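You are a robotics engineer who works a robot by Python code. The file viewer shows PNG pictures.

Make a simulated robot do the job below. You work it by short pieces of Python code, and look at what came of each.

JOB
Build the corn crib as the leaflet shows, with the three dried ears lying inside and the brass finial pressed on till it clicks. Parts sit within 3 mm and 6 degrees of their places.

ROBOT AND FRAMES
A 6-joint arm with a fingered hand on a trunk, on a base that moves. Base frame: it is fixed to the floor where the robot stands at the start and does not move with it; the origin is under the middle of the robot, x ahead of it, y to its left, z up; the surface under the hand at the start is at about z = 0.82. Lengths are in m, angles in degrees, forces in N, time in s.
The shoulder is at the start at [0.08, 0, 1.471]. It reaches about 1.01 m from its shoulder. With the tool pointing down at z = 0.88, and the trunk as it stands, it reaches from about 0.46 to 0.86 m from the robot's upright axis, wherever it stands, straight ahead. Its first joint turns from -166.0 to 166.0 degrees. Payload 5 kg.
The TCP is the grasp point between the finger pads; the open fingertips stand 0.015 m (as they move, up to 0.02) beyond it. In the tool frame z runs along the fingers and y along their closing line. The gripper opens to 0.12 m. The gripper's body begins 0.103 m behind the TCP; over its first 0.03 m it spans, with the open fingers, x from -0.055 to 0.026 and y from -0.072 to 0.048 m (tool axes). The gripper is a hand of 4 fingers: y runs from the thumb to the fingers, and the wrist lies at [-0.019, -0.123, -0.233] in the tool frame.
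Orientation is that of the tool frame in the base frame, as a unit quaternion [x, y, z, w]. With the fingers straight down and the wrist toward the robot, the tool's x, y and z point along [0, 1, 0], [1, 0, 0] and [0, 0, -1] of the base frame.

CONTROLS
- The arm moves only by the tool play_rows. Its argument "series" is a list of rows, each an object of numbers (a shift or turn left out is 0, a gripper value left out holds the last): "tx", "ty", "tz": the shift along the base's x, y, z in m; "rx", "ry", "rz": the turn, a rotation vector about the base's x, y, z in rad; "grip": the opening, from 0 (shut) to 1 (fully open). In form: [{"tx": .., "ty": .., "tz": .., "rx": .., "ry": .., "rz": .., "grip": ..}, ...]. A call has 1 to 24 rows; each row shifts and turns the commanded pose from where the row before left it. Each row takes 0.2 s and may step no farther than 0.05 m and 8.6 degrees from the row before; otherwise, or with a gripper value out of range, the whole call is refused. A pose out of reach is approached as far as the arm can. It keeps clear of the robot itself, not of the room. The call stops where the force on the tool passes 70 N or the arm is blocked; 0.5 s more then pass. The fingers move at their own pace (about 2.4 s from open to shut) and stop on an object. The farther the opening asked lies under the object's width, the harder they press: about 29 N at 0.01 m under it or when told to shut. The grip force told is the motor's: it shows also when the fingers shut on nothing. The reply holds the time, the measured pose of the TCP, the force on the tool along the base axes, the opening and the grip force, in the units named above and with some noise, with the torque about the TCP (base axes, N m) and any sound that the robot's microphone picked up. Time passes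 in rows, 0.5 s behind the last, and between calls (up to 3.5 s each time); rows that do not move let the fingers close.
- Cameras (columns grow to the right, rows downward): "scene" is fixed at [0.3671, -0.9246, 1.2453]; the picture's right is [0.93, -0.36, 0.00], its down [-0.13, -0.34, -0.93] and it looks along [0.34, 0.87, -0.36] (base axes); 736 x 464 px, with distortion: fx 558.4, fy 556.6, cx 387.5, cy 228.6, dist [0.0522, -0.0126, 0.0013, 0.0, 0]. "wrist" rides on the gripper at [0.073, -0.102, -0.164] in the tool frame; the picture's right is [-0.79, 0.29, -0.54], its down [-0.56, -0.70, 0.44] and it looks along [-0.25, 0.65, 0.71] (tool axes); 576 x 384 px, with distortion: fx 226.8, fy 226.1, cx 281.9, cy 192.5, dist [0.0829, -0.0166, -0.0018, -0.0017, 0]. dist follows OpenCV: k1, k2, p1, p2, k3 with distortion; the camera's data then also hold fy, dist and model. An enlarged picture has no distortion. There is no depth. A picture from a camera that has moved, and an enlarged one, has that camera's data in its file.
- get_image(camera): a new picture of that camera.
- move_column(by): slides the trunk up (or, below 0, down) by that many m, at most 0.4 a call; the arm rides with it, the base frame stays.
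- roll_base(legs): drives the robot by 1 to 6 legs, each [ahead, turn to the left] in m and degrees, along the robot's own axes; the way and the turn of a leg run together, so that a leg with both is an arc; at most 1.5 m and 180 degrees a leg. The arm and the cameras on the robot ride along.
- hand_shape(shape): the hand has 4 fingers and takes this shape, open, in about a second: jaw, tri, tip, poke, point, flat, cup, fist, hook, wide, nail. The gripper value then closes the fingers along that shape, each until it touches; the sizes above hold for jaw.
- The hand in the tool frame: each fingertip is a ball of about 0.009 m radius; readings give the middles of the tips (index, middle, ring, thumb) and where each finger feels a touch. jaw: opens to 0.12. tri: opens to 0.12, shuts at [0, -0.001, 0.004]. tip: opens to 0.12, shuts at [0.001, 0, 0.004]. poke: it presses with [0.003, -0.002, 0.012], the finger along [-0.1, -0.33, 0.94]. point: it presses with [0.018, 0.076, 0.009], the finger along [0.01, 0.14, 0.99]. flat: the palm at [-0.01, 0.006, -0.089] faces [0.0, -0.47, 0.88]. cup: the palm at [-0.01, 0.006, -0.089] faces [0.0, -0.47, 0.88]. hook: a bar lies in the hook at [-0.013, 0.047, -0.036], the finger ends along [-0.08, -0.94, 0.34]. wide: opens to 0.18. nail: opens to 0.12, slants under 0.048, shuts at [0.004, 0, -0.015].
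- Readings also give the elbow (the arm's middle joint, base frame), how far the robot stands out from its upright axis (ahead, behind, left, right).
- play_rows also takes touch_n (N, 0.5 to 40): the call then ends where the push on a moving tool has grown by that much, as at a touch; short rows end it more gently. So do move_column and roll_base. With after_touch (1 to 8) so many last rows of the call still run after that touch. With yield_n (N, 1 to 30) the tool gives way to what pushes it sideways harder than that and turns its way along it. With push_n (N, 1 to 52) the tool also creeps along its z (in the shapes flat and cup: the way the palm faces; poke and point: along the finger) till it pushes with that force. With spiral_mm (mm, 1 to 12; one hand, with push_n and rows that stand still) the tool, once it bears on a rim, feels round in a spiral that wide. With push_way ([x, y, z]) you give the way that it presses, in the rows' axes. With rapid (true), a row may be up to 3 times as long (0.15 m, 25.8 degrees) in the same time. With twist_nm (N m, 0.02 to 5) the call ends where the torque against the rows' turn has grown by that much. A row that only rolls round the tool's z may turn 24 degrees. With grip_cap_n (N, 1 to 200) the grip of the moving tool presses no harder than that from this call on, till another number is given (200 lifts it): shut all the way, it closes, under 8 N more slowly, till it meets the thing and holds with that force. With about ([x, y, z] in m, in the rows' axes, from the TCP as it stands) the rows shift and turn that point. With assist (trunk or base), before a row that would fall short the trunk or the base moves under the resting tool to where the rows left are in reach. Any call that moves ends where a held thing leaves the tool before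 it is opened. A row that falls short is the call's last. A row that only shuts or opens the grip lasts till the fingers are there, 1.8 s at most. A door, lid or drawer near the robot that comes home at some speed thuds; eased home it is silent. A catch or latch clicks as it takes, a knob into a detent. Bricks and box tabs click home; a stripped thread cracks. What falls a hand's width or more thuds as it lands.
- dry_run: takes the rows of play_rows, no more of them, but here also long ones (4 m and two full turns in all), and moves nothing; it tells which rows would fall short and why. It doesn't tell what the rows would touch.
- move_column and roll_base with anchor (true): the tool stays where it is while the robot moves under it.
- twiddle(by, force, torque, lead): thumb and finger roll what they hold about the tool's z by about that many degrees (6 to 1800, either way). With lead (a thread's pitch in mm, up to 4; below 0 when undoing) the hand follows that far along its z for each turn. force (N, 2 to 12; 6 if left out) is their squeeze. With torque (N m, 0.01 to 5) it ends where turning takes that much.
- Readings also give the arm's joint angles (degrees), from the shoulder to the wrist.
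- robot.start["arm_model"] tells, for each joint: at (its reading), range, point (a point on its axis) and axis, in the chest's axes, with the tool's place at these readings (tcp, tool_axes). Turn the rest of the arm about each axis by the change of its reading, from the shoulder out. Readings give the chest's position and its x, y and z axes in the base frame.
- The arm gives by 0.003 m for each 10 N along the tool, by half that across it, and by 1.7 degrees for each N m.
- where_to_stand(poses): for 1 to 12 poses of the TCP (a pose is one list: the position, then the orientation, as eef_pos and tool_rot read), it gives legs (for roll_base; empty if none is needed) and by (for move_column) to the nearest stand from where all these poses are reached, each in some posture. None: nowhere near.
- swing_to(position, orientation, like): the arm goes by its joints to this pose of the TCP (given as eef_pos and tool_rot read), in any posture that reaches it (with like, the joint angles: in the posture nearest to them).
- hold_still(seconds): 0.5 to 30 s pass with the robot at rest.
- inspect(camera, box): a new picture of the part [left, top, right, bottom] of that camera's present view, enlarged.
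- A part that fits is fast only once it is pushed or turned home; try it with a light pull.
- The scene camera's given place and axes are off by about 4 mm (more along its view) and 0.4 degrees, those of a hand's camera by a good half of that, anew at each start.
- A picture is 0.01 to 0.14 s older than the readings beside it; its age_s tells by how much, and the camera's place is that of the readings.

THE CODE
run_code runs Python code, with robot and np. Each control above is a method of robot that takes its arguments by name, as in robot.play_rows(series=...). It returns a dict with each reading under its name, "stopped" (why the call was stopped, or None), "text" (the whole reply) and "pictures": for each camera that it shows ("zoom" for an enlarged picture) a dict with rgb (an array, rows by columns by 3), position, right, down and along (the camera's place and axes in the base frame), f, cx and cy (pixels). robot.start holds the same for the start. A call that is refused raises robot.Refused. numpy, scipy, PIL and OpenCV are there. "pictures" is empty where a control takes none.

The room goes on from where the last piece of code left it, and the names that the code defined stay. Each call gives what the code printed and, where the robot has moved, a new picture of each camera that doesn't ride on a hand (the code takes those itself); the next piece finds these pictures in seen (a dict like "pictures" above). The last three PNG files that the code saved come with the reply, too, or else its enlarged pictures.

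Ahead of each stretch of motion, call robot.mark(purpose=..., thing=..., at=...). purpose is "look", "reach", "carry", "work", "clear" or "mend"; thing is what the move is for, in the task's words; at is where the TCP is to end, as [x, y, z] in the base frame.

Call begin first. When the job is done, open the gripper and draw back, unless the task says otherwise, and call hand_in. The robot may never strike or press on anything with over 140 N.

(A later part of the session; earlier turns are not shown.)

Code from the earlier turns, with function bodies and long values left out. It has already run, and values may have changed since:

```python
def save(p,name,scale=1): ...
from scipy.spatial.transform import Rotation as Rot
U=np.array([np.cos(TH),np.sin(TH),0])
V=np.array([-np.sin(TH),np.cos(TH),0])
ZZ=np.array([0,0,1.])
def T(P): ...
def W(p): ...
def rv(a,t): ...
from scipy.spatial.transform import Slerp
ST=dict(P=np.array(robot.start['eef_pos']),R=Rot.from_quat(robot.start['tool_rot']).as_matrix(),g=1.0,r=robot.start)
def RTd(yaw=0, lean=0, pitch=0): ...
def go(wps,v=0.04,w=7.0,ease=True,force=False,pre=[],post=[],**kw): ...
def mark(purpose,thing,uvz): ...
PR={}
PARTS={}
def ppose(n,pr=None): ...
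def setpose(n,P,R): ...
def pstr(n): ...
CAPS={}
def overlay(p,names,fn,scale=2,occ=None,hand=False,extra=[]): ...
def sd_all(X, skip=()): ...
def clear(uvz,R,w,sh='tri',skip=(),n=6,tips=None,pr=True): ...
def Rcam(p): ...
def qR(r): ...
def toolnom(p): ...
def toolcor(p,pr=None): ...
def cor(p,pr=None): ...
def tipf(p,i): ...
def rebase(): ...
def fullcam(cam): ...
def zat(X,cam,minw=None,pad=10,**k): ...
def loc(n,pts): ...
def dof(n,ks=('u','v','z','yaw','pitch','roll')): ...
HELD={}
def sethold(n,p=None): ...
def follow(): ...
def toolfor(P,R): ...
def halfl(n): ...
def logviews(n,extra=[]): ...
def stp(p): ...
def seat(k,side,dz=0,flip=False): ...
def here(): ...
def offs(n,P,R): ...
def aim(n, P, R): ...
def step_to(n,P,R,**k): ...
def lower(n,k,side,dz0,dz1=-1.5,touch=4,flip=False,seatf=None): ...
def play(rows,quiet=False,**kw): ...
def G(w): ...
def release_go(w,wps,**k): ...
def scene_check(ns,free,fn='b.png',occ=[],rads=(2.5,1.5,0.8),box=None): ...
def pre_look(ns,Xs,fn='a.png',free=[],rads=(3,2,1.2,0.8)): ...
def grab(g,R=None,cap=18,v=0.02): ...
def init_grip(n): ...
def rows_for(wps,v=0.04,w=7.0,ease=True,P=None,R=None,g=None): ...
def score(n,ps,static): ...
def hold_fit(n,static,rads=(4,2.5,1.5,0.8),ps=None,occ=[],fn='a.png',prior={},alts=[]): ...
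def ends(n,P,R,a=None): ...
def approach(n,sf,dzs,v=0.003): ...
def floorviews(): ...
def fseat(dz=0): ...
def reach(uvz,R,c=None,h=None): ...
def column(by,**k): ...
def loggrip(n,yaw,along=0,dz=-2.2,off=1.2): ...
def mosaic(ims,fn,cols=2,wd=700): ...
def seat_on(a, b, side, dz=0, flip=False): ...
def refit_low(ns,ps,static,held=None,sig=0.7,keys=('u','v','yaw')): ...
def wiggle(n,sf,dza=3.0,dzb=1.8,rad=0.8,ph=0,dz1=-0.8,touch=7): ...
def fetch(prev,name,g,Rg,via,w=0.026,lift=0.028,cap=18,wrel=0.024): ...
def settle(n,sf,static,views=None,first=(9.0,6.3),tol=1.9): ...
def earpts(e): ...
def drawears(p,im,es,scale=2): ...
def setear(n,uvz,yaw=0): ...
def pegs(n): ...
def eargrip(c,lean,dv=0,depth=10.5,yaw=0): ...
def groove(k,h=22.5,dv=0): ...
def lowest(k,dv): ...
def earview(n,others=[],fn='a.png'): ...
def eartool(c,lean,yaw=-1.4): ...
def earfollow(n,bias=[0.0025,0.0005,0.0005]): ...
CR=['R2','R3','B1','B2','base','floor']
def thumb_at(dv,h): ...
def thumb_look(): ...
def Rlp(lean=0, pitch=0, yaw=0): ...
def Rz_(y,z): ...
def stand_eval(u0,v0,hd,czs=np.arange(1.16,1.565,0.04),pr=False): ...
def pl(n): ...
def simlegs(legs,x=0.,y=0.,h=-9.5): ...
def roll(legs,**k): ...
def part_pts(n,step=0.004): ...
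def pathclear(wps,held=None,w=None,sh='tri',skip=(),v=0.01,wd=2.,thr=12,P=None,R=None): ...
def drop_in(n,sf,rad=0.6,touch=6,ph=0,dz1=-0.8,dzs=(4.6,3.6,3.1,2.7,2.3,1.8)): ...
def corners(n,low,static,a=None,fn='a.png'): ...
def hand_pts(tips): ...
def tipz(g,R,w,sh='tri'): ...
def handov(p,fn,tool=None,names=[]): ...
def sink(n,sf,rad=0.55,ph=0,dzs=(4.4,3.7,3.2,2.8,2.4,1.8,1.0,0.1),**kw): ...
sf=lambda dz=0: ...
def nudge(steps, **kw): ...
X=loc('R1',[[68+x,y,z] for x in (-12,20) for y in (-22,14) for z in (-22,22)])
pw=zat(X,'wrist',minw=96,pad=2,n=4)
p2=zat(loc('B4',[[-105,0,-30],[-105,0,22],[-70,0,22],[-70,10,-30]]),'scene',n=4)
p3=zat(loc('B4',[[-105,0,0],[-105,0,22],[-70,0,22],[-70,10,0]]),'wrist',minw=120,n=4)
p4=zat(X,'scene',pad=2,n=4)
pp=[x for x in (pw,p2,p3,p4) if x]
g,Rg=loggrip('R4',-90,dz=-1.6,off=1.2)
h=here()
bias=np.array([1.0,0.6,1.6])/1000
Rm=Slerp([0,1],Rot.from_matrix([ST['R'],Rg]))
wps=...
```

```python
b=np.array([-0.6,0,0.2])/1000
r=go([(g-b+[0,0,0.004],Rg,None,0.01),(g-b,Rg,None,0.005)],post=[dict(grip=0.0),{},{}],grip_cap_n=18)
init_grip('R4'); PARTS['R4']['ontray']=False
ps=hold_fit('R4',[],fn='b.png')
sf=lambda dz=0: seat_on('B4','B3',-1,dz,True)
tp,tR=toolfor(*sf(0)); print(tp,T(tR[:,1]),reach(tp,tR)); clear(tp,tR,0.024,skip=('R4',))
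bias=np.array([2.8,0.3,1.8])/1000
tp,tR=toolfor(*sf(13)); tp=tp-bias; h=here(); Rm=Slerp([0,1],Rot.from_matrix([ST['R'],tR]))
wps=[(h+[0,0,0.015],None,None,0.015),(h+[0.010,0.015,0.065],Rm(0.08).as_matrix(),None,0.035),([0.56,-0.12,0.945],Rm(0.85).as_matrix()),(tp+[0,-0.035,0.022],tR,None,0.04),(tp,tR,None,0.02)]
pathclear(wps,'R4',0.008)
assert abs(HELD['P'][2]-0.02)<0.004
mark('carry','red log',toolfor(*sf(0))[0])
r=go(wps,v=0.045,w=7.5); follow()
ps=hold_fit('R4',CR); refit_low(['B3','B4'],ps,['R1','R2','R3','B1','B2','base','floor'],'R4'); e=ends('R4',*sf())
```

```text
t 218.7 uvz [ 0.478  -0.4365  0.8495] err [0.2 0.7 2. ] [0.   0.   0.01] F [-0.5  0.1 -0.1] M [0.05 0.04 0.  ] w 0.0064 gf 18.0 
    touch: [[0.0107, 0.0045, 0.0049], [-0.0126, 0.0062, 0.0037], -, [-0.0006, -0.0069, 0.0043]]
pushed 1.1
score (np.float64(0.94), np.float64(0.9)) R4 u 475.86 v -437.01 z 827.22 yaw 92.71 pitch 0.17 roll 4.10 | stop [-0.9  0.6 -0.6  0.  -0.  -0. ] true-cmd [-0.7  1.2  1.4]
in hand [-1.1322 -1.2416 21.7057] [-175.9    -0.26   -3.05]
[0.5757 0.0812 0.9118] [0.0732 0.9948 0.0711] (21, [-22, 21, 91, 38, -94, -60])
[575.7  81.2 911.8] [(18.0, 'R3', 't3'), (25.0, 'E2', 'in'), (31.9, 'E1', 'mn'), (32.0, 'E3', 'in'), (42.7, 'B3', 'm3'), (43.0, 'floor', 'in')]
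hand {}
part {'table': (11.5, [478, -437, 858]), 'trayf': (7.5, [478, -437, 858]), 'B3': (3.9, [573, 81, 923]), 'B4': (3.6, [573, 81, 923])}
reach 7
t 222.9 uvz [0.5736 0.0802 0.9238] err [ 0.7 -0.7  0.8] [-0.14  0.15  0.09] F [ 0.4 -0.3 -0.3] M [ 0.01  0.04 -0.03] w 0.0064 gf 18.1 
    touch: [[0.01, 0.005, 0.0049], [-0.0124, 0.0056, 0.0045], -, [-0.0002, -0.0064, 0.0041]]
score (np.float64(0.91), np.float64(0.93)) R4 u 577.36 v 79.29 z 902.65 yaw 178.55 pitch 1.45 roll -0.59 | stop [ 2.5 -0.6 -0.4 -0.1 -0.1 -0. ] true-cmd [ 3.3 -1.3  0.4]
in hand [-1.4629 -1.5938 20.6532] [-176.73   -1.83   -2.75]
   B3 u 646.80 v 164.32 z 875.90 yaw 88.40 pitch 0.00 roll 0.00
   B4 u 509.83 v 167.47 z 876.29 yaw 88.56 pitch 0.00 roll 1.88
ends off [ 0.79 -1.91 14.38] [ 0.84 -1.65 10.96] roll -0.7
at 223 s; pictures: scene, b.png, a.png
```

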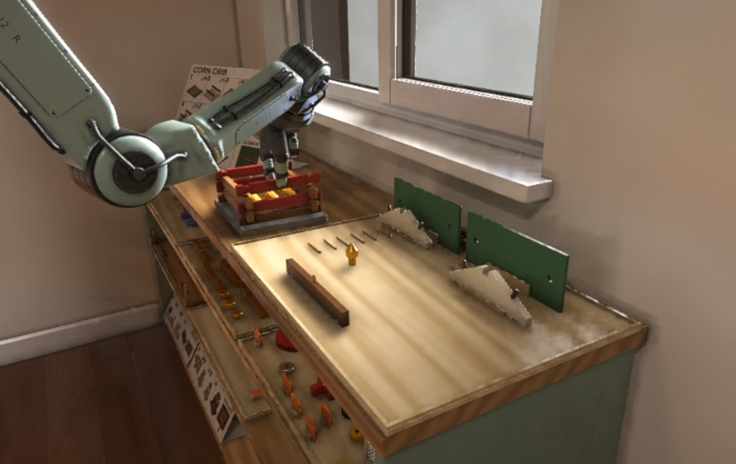

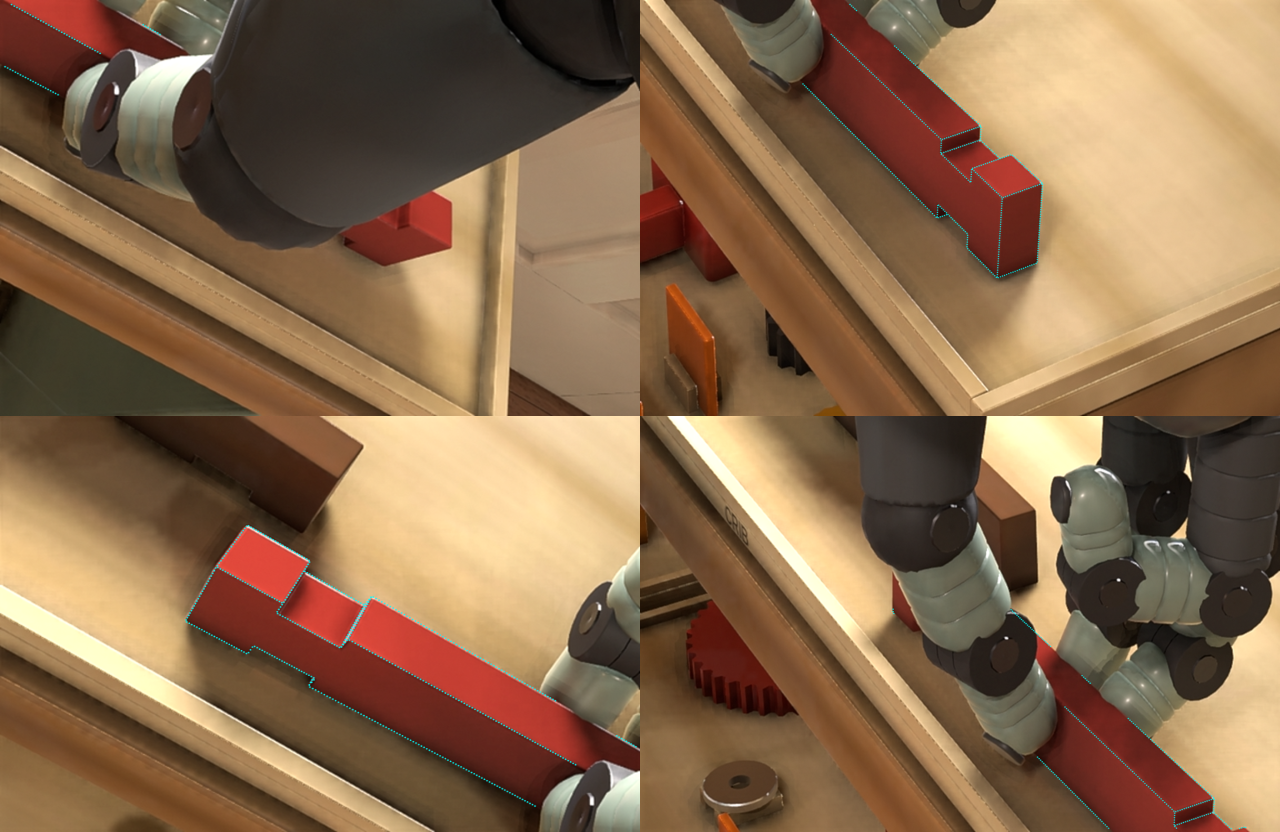

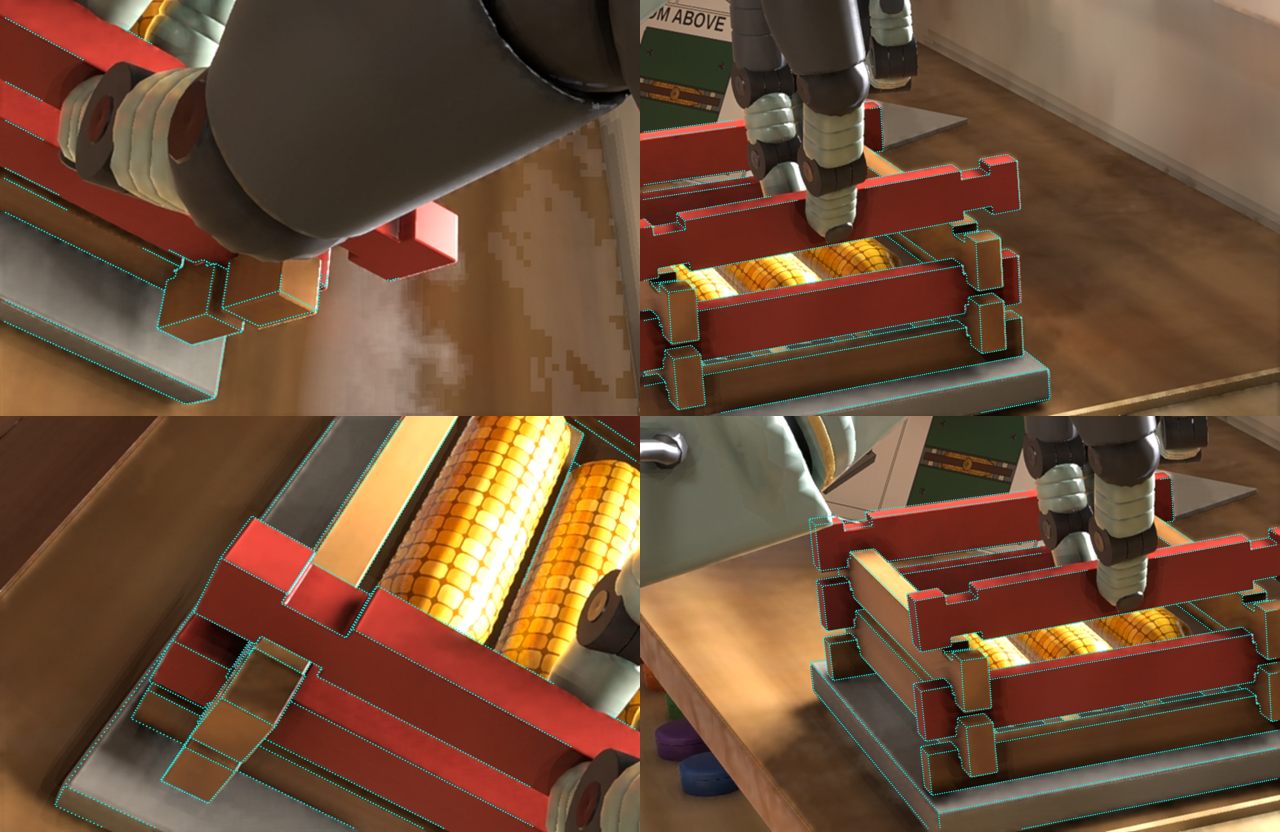

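```python
approach('R4',sf,(9.5,5.8),v=0.004); ps=hold_fit('R4',CR,rads=(3,2,1.2,0.8),fn=None); e=ends('R4',*sf())
if abs(e[:,:2]).max()<1.8:
    sink('R4',sf,rad=0.55,dzs=(4.6,3.9,3.5,3.2,2.9,2.2,1.3,0.5)); ps=hold_fit('R4',CR,rads=(2.5,1.5,0.8),alts=[sf(),sf(3.8)]); e=ends('R4',*sf())
```

```text
t 224.0 uvz [0.5739 0.0827 0.9168] err [ 1.4 -0.2  0.6] [-0.22  0.17 -0.07] F [-0.2  0.2 -0.1] M [0.01 0.03 0.  ] w 0.0064 gf 18.0 
    touch: [[0.0103, 0.005, 0.0049], [-0.0127, 0.0064, 0.0041], -, [0.0, -0.0059, 0.0044]]
score (np.float64(0.88), np.float64(0.91)) R4 u 575.96 v 82.10 z 896.85 yaw 178.42 pitch 0.18 roll 0.22 | stop [ 1.2 -0.   1.   0.1 -0.1  0.1] true-cmd [ 2.5 -0.2  1.5]
in hand [-1.6097 -1.6839 20.8114] [-176.5    -1.98   -2.57]
ends off [-0.4   0.92  7.  ] [-0.38  1.56  6.57] roll 0.2
t 225.7 uvz [0.5754 0.0819 0.9135] err [2.4 0.3 3.6] [-0.1  -0.06  0.11] F [-0.1  0.   5. ] M [0.03 0.   0.01] w 0.0065 gf 18.0 
    touch: [[0.0108, 0.0043, 0.0048], [-0.0125, 0.006, 0.004], -, [-0.0003, -0.0069, 0.0048]]
score (np.float64(0.87), np.float64(0.9)) R4 u 576.75 v 80.51 z 893.90 yaw 178.42 pitch 0.07 roll 0.28 | stop [ 0.8 -0.8  1.   0.  -0.1 -0. ] true-cmd [ 3.2 -0.5  4.6]
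in hand [-1.2839 -1.8074 20.5271] [-176.17   -1.99   -2.29]
ends off [ 0.39 -0.67  3.92] [ 0.4  -0.04  3.76] roll 0.3
at 226 s; pictures: scene, a.png
```

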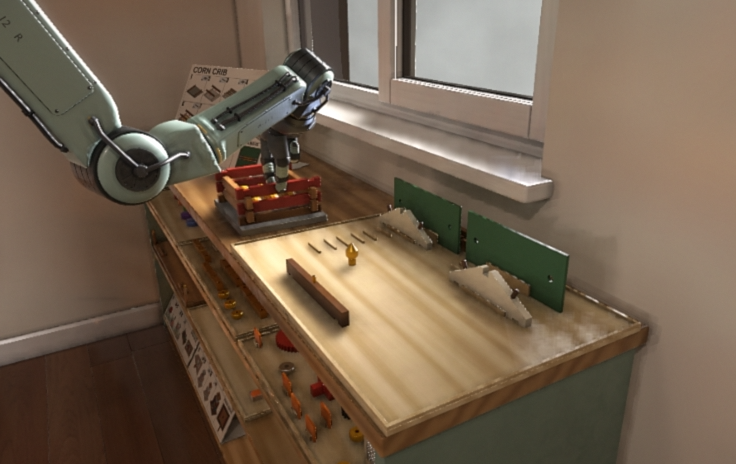

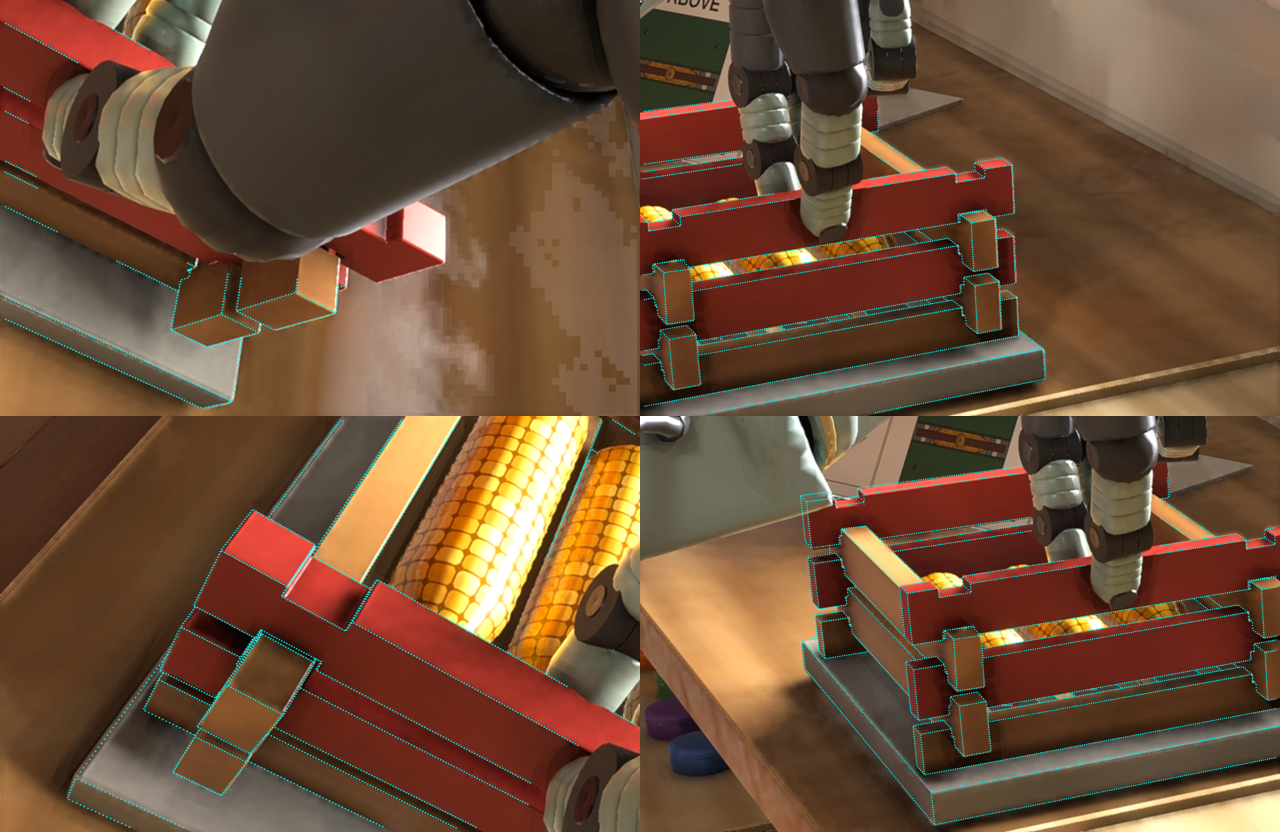

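```python
X=loc('R4',[[68+x,y,z] for x in (-12,20) for y in (-14,22) for z in (-12,22)])
pw=zat(X,'wrist',minw=96,pad=2,n=4); pw2=zat(loc('R4',[[-68+x,y,z] for x in (-20,12) for y in (-14,22) for z in (-12,22)]),'wrist',minw=96,pad=2,n=4); p2=zat(loc('R4',[[-88,0,-20],[88,0,22]]),'scene',pad=2,n=6)
pp=[pw,pw2,p2]
refit_low(['B4','B3'],pp+ps,['R1','R2','R3','B1','B2','base'],'R4',sig=1.0,keys=('u','v','yaw','z','roll')); e=ends('R4',*sf())
for n,s in (('B4',1),('B3',-1)):
    Pn,Rn_=ppose('R4'); c=loc(n,[[-85+x,y,PR['h']] for x in (-PR['nw']/2,PR['nw']/2) for y in (-5.8,5.8)]); print(n,np.round((c-Pn)@Rn_*1000-[s*68.04,0,0],2).tolist())
save(pw,'a.png',2); save(p2,'b.png',2)
```

```text
B4 u 510.09 v 167.86 z 875.77 yaw 88.45 pitch 0.00 roll 1.20
   B3 u 646.55 v 164.21 z 875.82 yaw 88.33 pitch 0.00 roll 0.68
ends off [ 0.43 -0.55  4.21] [ 0.43 -0.38  4.05] roll 0.2
B4 [[-5.4, 6.27, 3.33], [6.2, 6.28, 3.59], [-5.39, -7.1, 3.39], [6.21, -7.08, 3.64]]
B3 [[-5.44, 6.12, 3.28], [6.16, 6.1, 3.43], [-5.46, -7.25, 3.33], [6.14, -7.27, 3.48]]
at 226 s; pictures: a.png, b.png
```

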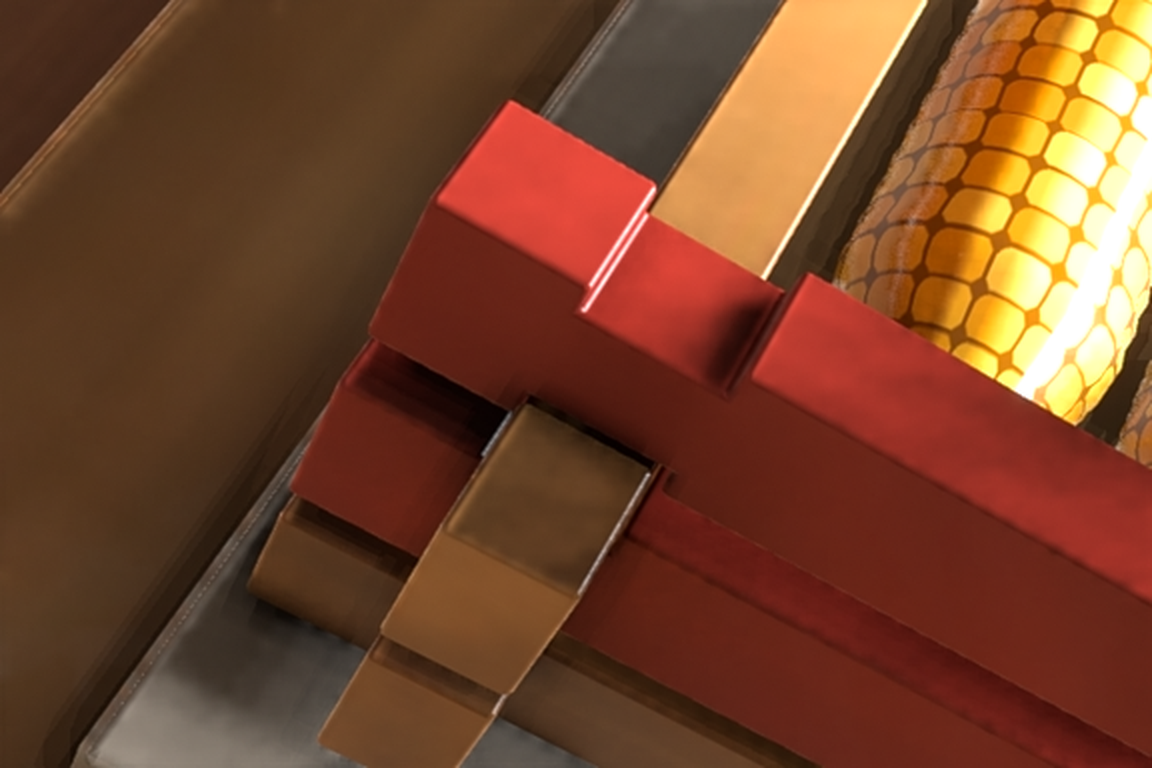

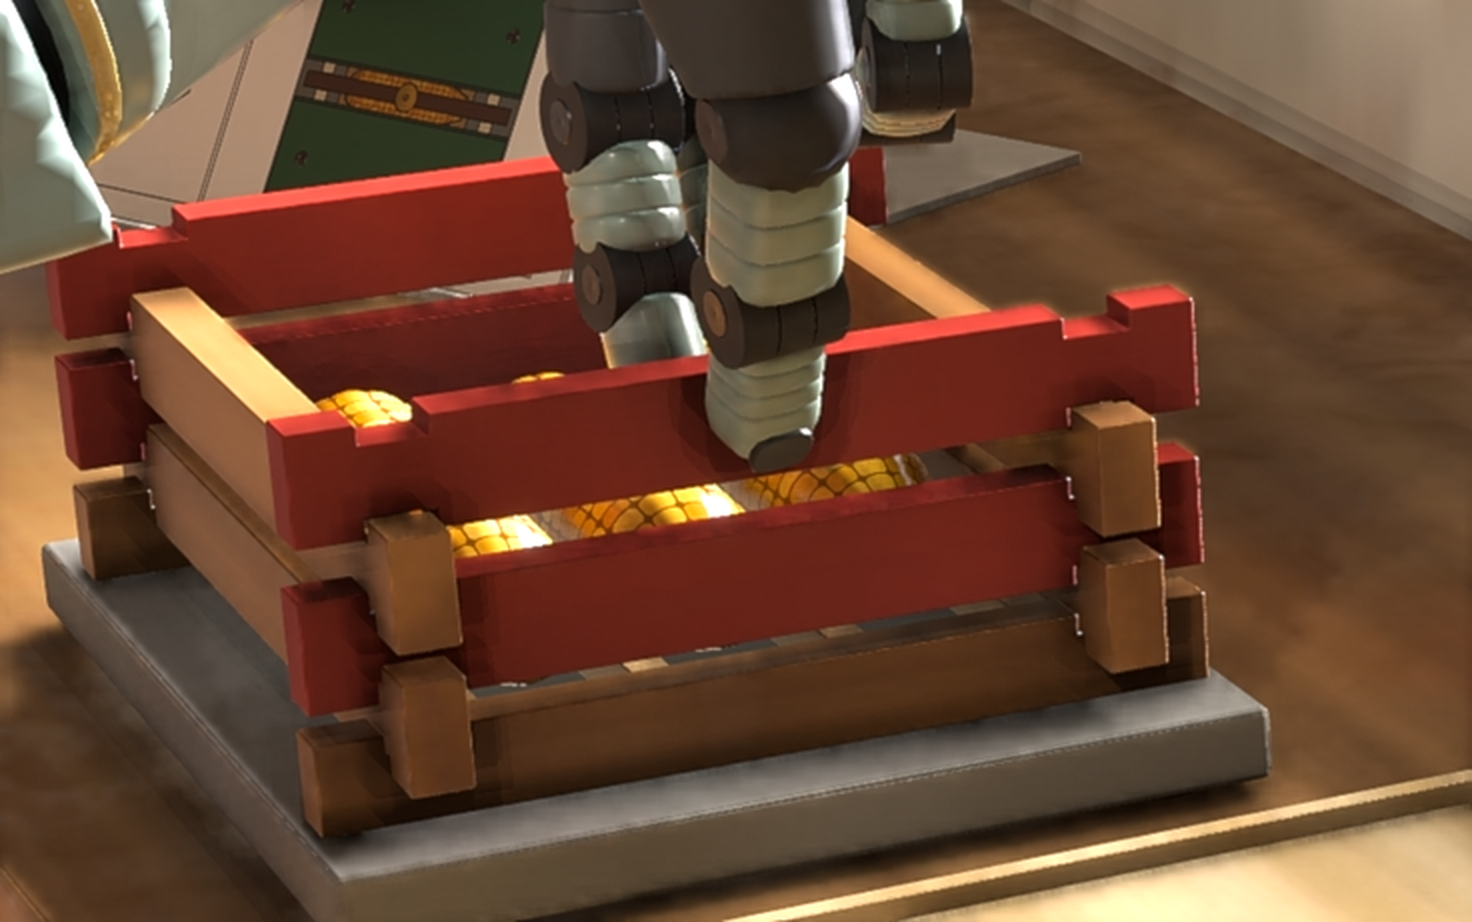

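```python
r=nudge([(-0.2,0.15,1.3),(-0.35,0.35,0.9),(-0.3,0.2,-0.2),(0.1,0.2,-0.3),(0.3,-0.3,-0.4),(0,0,-0.9),(0,0,-1.0)]); follow()
ps=hold_fit('R4',CR,rads=(2.5,1.5,0.8),alts=[sf(),sf(3.8)]); e=ends('R4',*sf())
```

```text
t 227.2 uvz [0.574  0.0814 0.9118] err [ 1.4 -0.8  2.5] [-0.09  0.05  0.12] F [ 0.1 -0.7  0.9] M [ 0.02 -0.01  0.01] w 0.0065 gf 17.8 
    touch: [[0.0115, 0.0045, 0.0049], [-0.0123, 0.0053, 0.0042], -, [-0.0004, -0.0072, 0.0039]]
score (np.float64(0.88), np.float64(0.91)) R4 u 576.05 v 81.34 z 890.86 yaw 178.34 pitch 0.04 roll -0.12 | stop [ 1.7  0.4  0.   0.2 -0.  -0.1] true-cmd [ 3.1 -0.4  2.5]
in hand [-1.1872 -1.7848 20.8524] [-176.4    -2.05   -2.24]
ends off [-0.18  0.17  1.14] [-0.17  0.48  1.05] roll -0.1
at 227 s; pictures: scene, a.png
```

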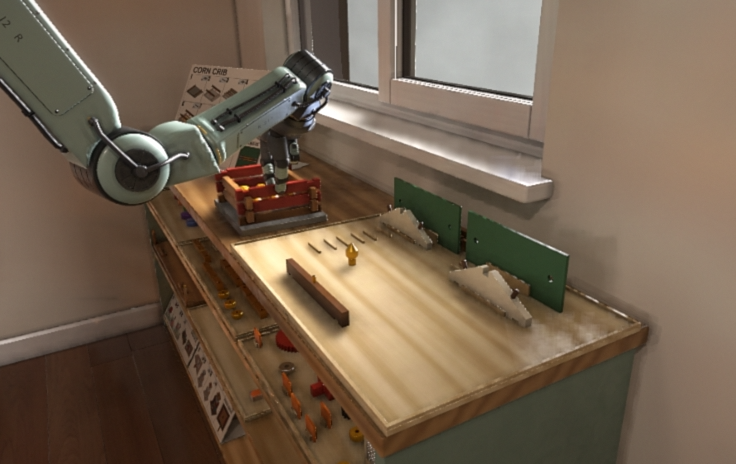

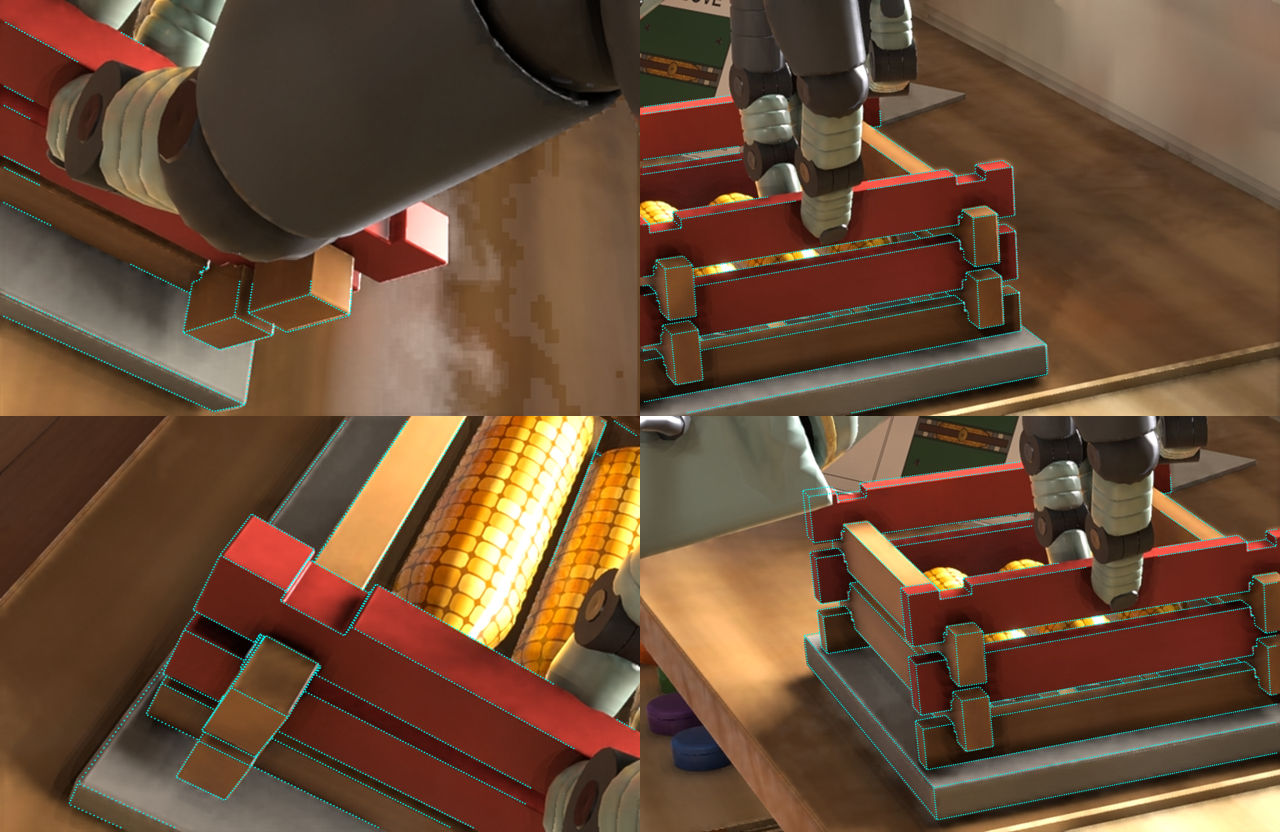

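```python
CR.append('R4')
_hp2=hand_pts
def hand_pts(tips):
    X,Rr,N=_hp2(tips); tips=np.array(tips); E=[];Er=[];En=[]
    def cap(a,b,r_,nm):
        a=np.array(a,float);b=np.array(b,float); m=max(2,int(np.linalg.norm(b-a)/5))
        for s in np.linspace(0,1,m): E.append((a+(b-a)*s)/1000); Er.append(r_); En.append(nm)
    if tips[2][2]<-0.04: cap((-34,35,-95),(-33,35,-34),10.5,'rP'); cap((-33,35,-34),(-32.5,-1,-43),10,'rD')
    if tips[1][2]<-0.04: cap((-11.5,40,-93),(-11.5,39,-32),10.5,'mP'); cap((-11.5,39,-32),(-11.5,2,-41),10,'mD')
    cap((73,-102,-164),(60,-112,-185),26,'cam')
    return np.vstack([X,E]),np.r_[Rr,Er],N+En
SAVE={n:ppose(n) for n in ('P1','P2','B5','B6')}
for n in ('P1','P2','B5','B6','G1','G2','ridge'): PARTS[n]['ontray']=False
def slidP2(d=0.134):
    P,R=SAVE['P2']; e=P+V*0.110-ZZ*0.0461; vend=T(e)[1]-d; a=np.arctan2(0.0068,vend+0.564); dR=rv(U,-a); setpose('P2',e-V*d+dR@(P-e),dR@R)
slidP2(); print(pstr('P2'),np.round(T(loc('P2',[110,0,-46])[0])*1000,1),np.round(T(loc('P2',[110,0,46])[0])*1000,1))
def pinch_at(n,along,R,sh,below=2.8,w=0.0072,du=0):
    c=T(loc(n,[along,0,PR['h']])[0]); t=tipz(c,R,w,sh)/1000; f=t[0] if sh=='tip' else t[:2].mean(0); mid=(f+t[2])/2
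    return c+np.array([c[0]-mid[0]+du/1000,c[1]-mid[1],c[2]-below/1000-max(f[2],t[2][2])])
def cl(g,R,w,sh,skip=(),ign=('trayf','rimB','table')):
    o=clear(g,R,w,sh,skip,n=30,pr=False); big=[x for x in o if x[1] not in ign]; sm=[x for x in o if x[1] in ign and x[1]!='table']; return big[:3],sm
print('B5 tri')
for lean in (18,21,24,27):
  for pitch in (0,6):
    R=Rlp(lean,pitch); g=pinch_at('B5',0,R,'tri',2.3); print(lean,pitch,np.round(g*1000,1),cl(g,R,0.0072,'tri',('B5',)),'\n      open',cl(g,R,0.02,'tri',('B5',)))
```

```text
P2 u 790.23 v -507.70 z 877.82 yaw 89.79 pitch 2.37 roll -0.18 [ 790.8 -399.7  827.3] [ 790.5 -395.9  919.2]
B5 tri
18 0 [ 812.3 -310.4  847.7] ([(-0.6, 'sill', 'm1'), (2.6, 'rP2b', 't3'), (2.9, 'rP2a', 't3')], [(0.8, 'trayf', 'tn'), (18.8, 'rimB', 'mn')]) 
      open ([(-1.0, 'sill', 'm1'), (2.6, 'rP2a', 't3'), (2.6, 'rP2b', 't3')], [(-1.2, 'trayf', 'tn'), (15.1, 'rimB', 'in')])
18 6 [ 812.3 -310.8  847.7] ([(0.4, 'sill', 'm1'), (2.2, 'rP2a', 't3'), (2.6, 'rP2b', 't3')], [(0.6, 'trayf', 'tn'), (18.1, 'rimB', 'mn')]) 
      open ([(0.0, 'sill', 'm1'), (2.2, 'rP2a', 't3'), (3.1, 'rP2b', 't3')], [(-1.4, 'trayf', 'tn'), (14.2, 'rimB', 'mn')])
21 0 [ 812.1 -310.4  847. ] ([(2.6, 'rP2a', 't3'), (2.6, 'rP2b', 't3'), (4.2, 'sill', 'm1')], [(-0.4, 'trayf', 'tn'), (19.1, 'rimB', 'mn')]) 
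      open ([(2.6, 'rP2a', 't3'), (2.6, 'rP2b', 't3'), (3.5, 'sill', 'm1')], [(-2.7, 'trayf', 'tn'), (15.5, 'rimB', 'in')])
21 6 [ 812.1 -310.9  847. ] ([(2.1, 'rP2a', 't3'), (2.7, 'rP2b', 't3'), (5.0, 'sill', 'm1')], [(-0.6, 'trayf', 'tn'), (18.4, 'rimB', 'mn')]) 
      open ([(2.3, 'rP2a', 't3'), (3.2, 'rP2b', 't3'), (4.6, 'sill', 'm1')], [(-2.9, 'trayf', 'tn'), (14.7, 'rimB', 'mn')])
24 0 [ 811.9 -310.4  846.2] ([(2.4, 'rP2a', 't2'), (2.6, 'rP2b', 't3'), (8.7, 'sill', 'm1')], [(-1.6, 'trayf', 'tn'), (19.5, 'rimB', 'mn')]) 
      open ([(2.6, 'rP2a', 't3'), (2.6, 'rP2b', 't3'), (7.6, 'rXb', 't2')], [(-4.3, 'trayf', 'tn'), (15.6, 'rimB', 'in')])
24 6 [ 811.9 -310.8  846.2] ([(1.6, 'rP2a', 't2'), (2.8, 'rP2b', 't3'), (9.6, 'sill', 'm1')], [(-1.8, 'trayf', 'tn'), (18.7, 'rimB', 'mn')]) 
      open ([(2.5, 'rP2a', 't3'), (3.3, 'rP2b', 't3'), (7.5, 'rXb', 't2')], [(-4.5, 'trayf', 'tn'), (15.1, 'rimB', 'mn')])
27 0 [ 811.7 -310.4  845.5] ([(2.1, 'rP2a', 't2'), (2.6, 'rP2b', 't3'), (9.1, 'rXb', 't2')], [(-2.7, 'trayf', 'tn'), (19.9, 'rimB', 'mn')]) 
      open ([(2.6, 'rP2a', 't3'), (2.6, 'rP2b', 't3'), (5.2, 'rXb', 't2')], [(-3.7, 'trayf', 'tn'), (15.7, 'rimB', 'in')])
27 6 [ 811.7 -310.8  845.6] ([(1.4, 'rP2a', 't2'), (2.8, 'rP2b', 't3'), (9.1, 'rXb', 't2')], [(-2.9, 'trayf', 'tn'), (19.1, 'rimB', 'mn')]) 
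      open ([(2.7, 'rP2a', 't3'), (3.4, 'rP2b', 't3'), (5.2, 'rXb', 't2')], [(-4.2, 'trayf', 'tn'), (15.5, 'rimB', 'mn')])
at 227 s; pictures: none, as the robot has not moved
```

```python
res6=[]
for vv in (-263,-236,-225,-210):
  for lean in (10,15,20,25):
    for pitch in (25,32,39,46,53):
      for yaw in (-10,0,10):
        R=Rlp(lean,pitch,yaw); y=T(R[:,1]); ang=np.degrees(np.arccos(y[0]))
        if ang>22: continue
        g=pinch_at('B6',vv-PR['B6.v'],R,'tip',2.5)
        a=cl(g,R,0.0072,'tip',('B6','B5')); b_=cl(g,R,0.02,'tip',('B5','B6'))
        lg=[x for x in clear(g,R,0.02,'tip',('B5',),n=30,pr=False) if x[1]=='B6'][0]
        res6.append((min(a[0][0][0],b_[0][0][0]),vv,lean,pitch,yaw,round(ang),a[0][:2],b_[0][:2],[(x[0],x[2]) for x in a[1]+b_[1]],lg))
for vv in (-263,-236,-225,-210):
    for x in sorted([x for x in res6 if x[1]==vv],key=lambda x:-x[0])[:6]: print(x)
    print()
```

```text
(3.5, -263, 20, 39, 0, 20, [(3.5, 'sill', 'p1'), (9.9, 'wall', 'i1')], [(3.5, 'sill', 'p1'), (5.5, 'wall', 'i1')], [(0.9, 'tn'), (1.0, 'in'), (-0.9, 'tn'), (5.0, 'i3')], (2.1, 'B6', 't3'))
(3.2, -263, 25, 39, 10, 20, [(3.2, 'G2', 'wrist'), (5.3, 'sill', 'p1')], [(3.2, 'G2', 'wrist'), (5.3, 'sill', 'p1')], [(-0.6, 'tn'), (1.4, 'in'), (-2.8, 'tn'), (5.3, 'i3')], (2.1, 'B6', 't3'))
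(2.5, -263, 10, 46, -10, 19, [(6.9, 'wall', 'i1'), (7.9, 'sill', 'p1')], [(2.5, 'wall', 'i1'), (7.9, 'sill', 'p1')], [(1.1, 'in'), (5.0, 'tn'), (4.0, 'i3'), (4.3, 'tn')], (2.4, 'B6', 't3'))
(1.9, -263, 20, 46, 0, 20, [(1.9, 'G2', 'wrist'), (8.5, 'rP2b', 'r3')], [(1.9, 'G2', 'wrist'), (5.5, 'wall', 'i1')], [(1.5, 'in'), (2.0, 'tn'), (0.5, 'tn'), (4.7, 'i3')], (2.1, 'B6', 't3'))
(0.8, -263, 15, 39, 0, 15, [(0.9, 'sill', 'p1'), (5.4, 'wall', 'i1')], [(0.8, 'wall', 'i1'), (0.9, 'sill', 'p1')], [(0.8, 'in'), (2.5, 'tn'), (1.2, 'tn'), (4.6, 'i3')], (2.6, 'B6', 't3'))
(0.8, -263, 15, 46, 0, 15, [(5.4, 'wall', 'i1'), (6.7, 'P2', 'p3')], [(0.8, 'wall', 'i1'), (6.7, 'P2', 'p3')], [(1.4, 'in'), (3.6, 'tn'), (2.4, 'tn'), (4.5, 'i3')], (2.6, 'B6', 't3'))

(0.6, -236, 20, 39, 10, 16, [(2.7, 'sill', 'p1'), (5.0, 'P1', 't2')], [(0.6, 'wall', 'i1'), (1.5, 'P1', 't2')], [(0.9, 'tn'), (1.0, 'in'), (-0.9, 'tn'), (5.0, 'i3')], (2.5, 'B6', 't3'))
(-0.1, -236, 25, 46, 10, 19, [(0.3, 'G2', 'wrist'), (2.7, 'G2pegs', 'wrist')], [(-0.1, 'P1', 't2'), (0.3, 'G2', 'wrist')], [(0.8, 'tn'), (1.9, 'in'), (-1.2, 'tn'), (5.2, 'i3')], (2.2, 'B6', 't3'))
(-0.3, -236, 15, 53, 0, 15, [(0.5, 'G2', 'wrist'), (3.6, 'P1', 't2')], [(-0.3, 'P1', 't2'), (0.5, 'G2', 'wrist')], [(0.8, 'rD'), (4.8, 'tn'), (0.8, 'rD'), (3.8, 'tn')], (2.6, 'B6', 't3'))
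(-0.3, -236, 20, 46, 10, 15, [(4.3, 'wall', 'i1'), (5.9, 'G2', 'wrist')], [(-0.3, 'wall', 'i1'), (2.1, 'P1', 't2')], [(1.5, 'in'), (2.0, 'tn'), (0.5, 'tn'), (4.8, 'i3')], (2.6, 'B6', 't3'))
(-0.5, -236, 25, 39, 10, 20, [(2.7, 'P1', 't2'), (5.3, 'sill', 'p1')], [(-0.5, 'P1', 't2'), (5.3, 'sill', 'p1')], [(-0.6, 'tn'), (1.4, 'in'), (-2.8, 'tn'), (5.3, 'i3')], (2.1, 'B6', 't3'))
(-0.8, -236, 15, 46, 0, 15, [(2.9, 'P1', 't2'), (5.3, 'wall', 'i1')], [(-0.8, 'P1', 't2'), (0.7, 'wall', 'i1')], [(1.4, 'in'), (3.6, 'tn'), (2.4, 'tn'), (4.5, 'i3')], (2.6, 'B6', 't3'))

(-3.3, -225, 20, 46, 10, 15, [(-0.0, 'P1', 't2'), (4.2, 'wall', 'i1')], [(-3.3, 'P1', 't2'), (-0.4, 'wall', 'i1')], [(1.5, 'in'), (2.0, 'tn'), (0.5, 'tn'), (4.8, 'i3')], (1.1, 'B6', 'rD'))
(-3.8, -225, 10, 46, 0, 10, [(0.0, 'P1', 't2'), (0.9, 'wall', 'i1')], [(-3.8, 'wall', 'i1'), (-3.3, 'P1', 't2')], [(1.1, 'in'), (5.0, 'tn'), (4.1, 'i3'), (4.3, 'tn')], (1.6, 'B6', 'rD'))
(-3.8, -225, 10, 53, 0, 10, [(0.9, 'wall', 'i1'), (1.0, 'P1', 't2')], [(-3.8, 'wall', 'i1'), (-2.6, 'P1', 't2')], [(0.7, 'rD'), (6.1, 'tn'), (0.7, 'rD'), (5.5, 'tn')], (1.6, 'B6', 'rD'))
(-3.8, -225, 15, 39, 10, 12, [(-0.6, 'sill', 'p1'), (0.9, 'wall', 'i1')], [(-3.8, 'wall', 'i1'), (-1.4, 'P1', 't2')], [(0.8, 'in'), (2.5, 'tn'), (1.2, 'tn'), (4.7, 'i3')], (2.8, 'B6', 't3'))
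(-4.2, -225, 20, 39, 10, 16, [(-1.3, 'P1', 't2'), (2.7, 'sill', 'p1')], [(-4.2, 'P1', 't2'), (0.6, 'wall', 'i1')], [(0.9, 'tn'), (1.0, 'in'), (-0.9, 'tn'), (5.0, 'i3')], (2.5, 'B6', 't3'))
(-4.6, -225, 10, 39, 0, 10, [(-2.5, 'sill', 'p1'), (-1.6, 'P1', 't2')], [(-4.6, 'P1', 't2'), (-3.8, 'wall', 'i1')], [(0.6, 'in'), (4.2, 'tn'), (3.4, 'tn'), (4.3, 'i3')], (2.9, 'B6', 't3'))

(-5.5, -210, 15, 53, 10, 9, [(-1.8, 'P1', 't2'), (-0.7, 'wall', 'i1')], [(-5.5, 'wall', 'i1'), (-4.6, 'P1', 't2')], [(0.8, 'rD'), (4.8, 'tn'), (0.8, 'rD'), (3.8, 'tn')], (-12.7, 'B6', 'rD'))
(-6.2, -210, 15, 46, 10, 10, [(-3.6, 'P1', 't2'), (0.1, 'wall', 'i1')], [(-6.2, 'P1', 't2'), (-4.7, 'wall', 'i1')], [(1.4, 'in'), (3.6, 'tn'), (2.4, 'tn'), (4.6, 'i3')], (-7.7, 'B6', 'r2'))
(-7.8, -210, 10, 39, 10, 9, [(-4.9, 'sill', 'p1'), (-2.9, 'wall', 'i1')], [(-7.8, 'wall', 'i1'), (-4.9, 'sill', 'p1')], [(0.6, 'in'), (4.2, 'tn'), (3.4, 'tn'), (4.0, 'in')], (0.2, 'B6', 'rD'))
(-8.1, -210, 15, 39, 10, 12, [(-5.8, 'P1', 't2'), (-0.6, 'sill', 'p1')], [(-8.1, 'P1', 't2'), (-3.8, 'wall', 'i1')], [(0.8, 'in'), (2.5, 'tn'), (1.2, 'tn'), (4.7, 'i3')], (-1.2, 'B6', 'r2'))
(-8.3, -210, 10, 53, 0, 10, [(-6.0, 'P1', 't2'), (0.9, 'wall', 'i1')], [(-8.3, 'P1', 't2'), (-3.8, 'wall', 'i1')], [(0.7, 'rD'), (6.1, 'tn'), (0.7, 'rD'), (5.5, 'tn')], (-13.1, 'B6', 'rD'))
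(-8.6, -210, 10, 46, 10, 7, [(-3.8, 'wall', 'i1'), (0.9, 'P1', 't2')], [(-8.6, 'wall', 'i1'), (-2.0, 'P1', 't2')], [(1.1, 'in'), (5.0, 'tn'), (4.1, 'in'), (4.3, 'tn')], (-6.4, 'B6', 'r2'))
at 227 s; pictures: none, as the robot has not moved
```

```python
R=Rlp(21,0); g5=pinch_at('B5',10,R,'tri',2.3); P5,R5=ppose('B5'); e0=P5-U*0.0058; Rr_=rv(V,np.radians(-10)); P5r,R5r=e0+Rr_@(P5-e0),Rr_@R5
HS=dict(HELD); HELD.update(n='B5',P=R.T@(P5r-W(g5)),R=R.T@R5r)
def both(g,R,held,xl,w=0.008,ign=('trayf','table')):
    a=[x for x in clear(g,R,w,'tri',(held,),n=8,pr=False) if x[1] not in ign][0]
    o=sd_all(W(g)+xl@R.T,(held,)+ign); k=min(o,key=lambda k:o[k].min()); return a,(round(float(o[k].min()),1),k)
xl=part_pts('B5',0.008)@HELD['R'].T+HELD['P']
for z in (850,856,863,870,878,890,905,920,935,946):
    best=[]
    for lean in range(21,72,4):
        for u in range(798,818,2):
            gq=np.array([u/1000,g5[1],z/1000]); Rq=Rlp(lean,0); a,b_=both(gq,Rq,'B5',xl); lo=[x for x in clear(gq,Rq,0.008,'tri',('B5',),n=12,pr=False) if x[1]=='trayf']
            best.append((min(a[0],b_[0],(lo[0][0]+6) if lo else 99),lean,u,a,b_))
    best.sort(key=lambda x:-x[0]); print(z,best[0],'|',[(x[0],x[1],x[2]) for x in best[1:4]],reach([best[0][2]/1000,g5[1],z/1000],Rlp(best[0][1])))
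HELD.update(HS)
```

```text
850 (7.3, 29, 816, (9.3, 'sill', 'm1'), (8.7, 'rP2b')) | [(6.9, 29, 814), (6.9, 33, 816), (6.6, 33, 814)] (67, [8, 19, 69, 28, -26, -31])
856 (9.4, 33, 816, (9.8, 'sill', 'm1'), (9.4, 'B6')) | [(9.2, 33, 814), (9.1, 37, 814), (9.1, 41, 814)] (67, [8, 18, 69, 35, -22, -37])
863 (10.0, 45, 812, (12.7, 'rP2a', 't2'), (10.0, 'P1')) | [(9.9, 37, 812), (9.9, 37, 814), (9.9, 41, 812)] (63, [9, 16, 66, 91, -14, -93])
870 (12.2, 57, 814, (12.2, 'rP2a', 't2'), (12.5, 'P1')) | [(12.0, 53, 814), (11.7, 57, 816), (11.6, 49, 814)] (17, [9, 17, 55, 146, -26, -148])
878 (12.5, 57, 814, (13.5, 'sill', 'm1'), (12.5, 'P1')) | [(12.1, 61, 816), (11.7, 57, 816), (10.5, 57, 812)] (20, [9, 16, 58, 144, -24, -145])
890 (12.4, 61, 814, (12.4, 'sill', 'm2'), (12.8, 'P1')) | [(10.8, 61, 812), (10.7, 61, 816), (10.5, 57, 812)] (14, [9, 17, 56, 150, -29, -151])
905 (9.1, 65, 810, (10.9, 'sill', 'm2'), (9.1, 'P1')) | [(9.1, 65, 812), (8.8, 61, 810), (7.7, 69, 816)] (10, [9, 16, 56, 154, -33, -154])
920 (7.7, 69, 810, (7.7, 'sill', 'm2'), (9.4, 'P1')) | [(7.4, 69, 808), (7.1, 65, 808), (5.7, 69, 812)] (6, [9, 17, 54, 157, -37, -157])
935 (10.1, 61, 802, (10.2, 'sill', 'mn'), (10.1, 'P1')) | [(10.0, 65, 802), (10.0, 69, 802), (9.8, 57, 800)] (27, [9, 12, 70, 136, -21, -136])
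946 (13.2, 69, 798, (13.2, 'sill', 'in'), (17.6, 'P1')) | [(12.8, 65, 798), (12.5, 61, 798), (12.4, 57, 798)] (11, [9, 13, 65, 152, -32, -152])
at 227 s; pictures: none, as the robot has not moved
```

```python
setpose('P2',*SAVE['P2']); print(list(CAPS))
Rg=RTd(-0.2,0); g=np.array([0.7902+0.0006,-0.398,0.9115]); clear(g,Rg,0.022)
h=here(); bias=np.array([0.5,0.3,1.5])/1000; Rm=Slerp([0,1],Rot.from_matrix([ST['R'],Rg]))
wps=[([0.59,0.03,0.965],Rm(0.08).as_matrix(),None,0.04),([0.70,-0.33,0.968],Rm(0.92).as_matrix(),0.022),([0.765,-0.405,0.958],Rg,None,0.04),(g-bias+[0,0,0.030],Rg,None,0.022)]
pathclear([(h+[0,0,0.028],None)]+wps,None,0.024,skip=('R4',),thr=20)
mark('clear','red log',h+[0,0,0.028]); ST['g']=0.024/0.12
r=go([(h+[0,0,0.028],None)],v=0.025,pre=[dict(tz=-0.001),G(0.024)]); setpose('R4',*sf())
mark('reach','roof board',g); r=go(wps,v=0.045,w=7.5)
ps=pre_look(['P2','P1','G2','G1','B6','B5'],[loc('P2',[[110,0,46],[40,0,-20]]),loc('P2',[[0,0,46],[-110,0,-46]]),loc('G2',[[88,0,0],[0,0,54]]),loc('P1',[[-110,0,46],[-40,0,-46]])])
scene_check(CR,dof('R4',('u','z','pitch'))+dof('R1',('u','z','pitch')))
```

```text
['finial', 'G1pegs', 'G2pegs', 'pin', 'E1', 'E2', 'E3']
[ 790.8 -398.   911.5] [(6.4, 'P2', 't3'), (21.3, 'sill', 'i1'), (32.5, 'wall', 'm1'), (41.4, 'G2', 't3'), (45.0, 'B5', 'in'), (48.6, 'rP2b', 'in')]
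hand {'P2': (13.8, 'mn', [782, -400, 946])}
reach 13
t 229.6 uvz [0.5745 0.0817 0.9379] err [ 1.9 -0.5  1.6] [-0.21 -0.05  0.12] F [-0.6 -0.8  0.4] M [0.02 0.01 0.01] w 0.0261 gf 0.1 
t 233.5 uvz [ 0.7922 -0.3994  0.9399] err [ 1.9 -1.1 -0.1] [0.18 0.15 0.03] F [0.4 1.  0.9] M [-0.01  0.01  0.03] w 0.0209 gf 0.0 
fit n=1305 med|res| 0.10 mm 
   stop [-1.58 -0.88  1.57  0.    0.03 -0.  ] true-cmd [ 0.36 -2.02  1.47] [0.11 0.18 0.08]
fit n=1182 med|res| 0.18 mm R4.u=575.63(0.11) R4.z=890.12(0.07) R4.pitch=0.10(0.06) R1.u=580.11(0.45) R1.z=890.15(0.16) R1.pitch=0.12(0.20)
at 233 s; pictures: scene, a.png, b.png
```

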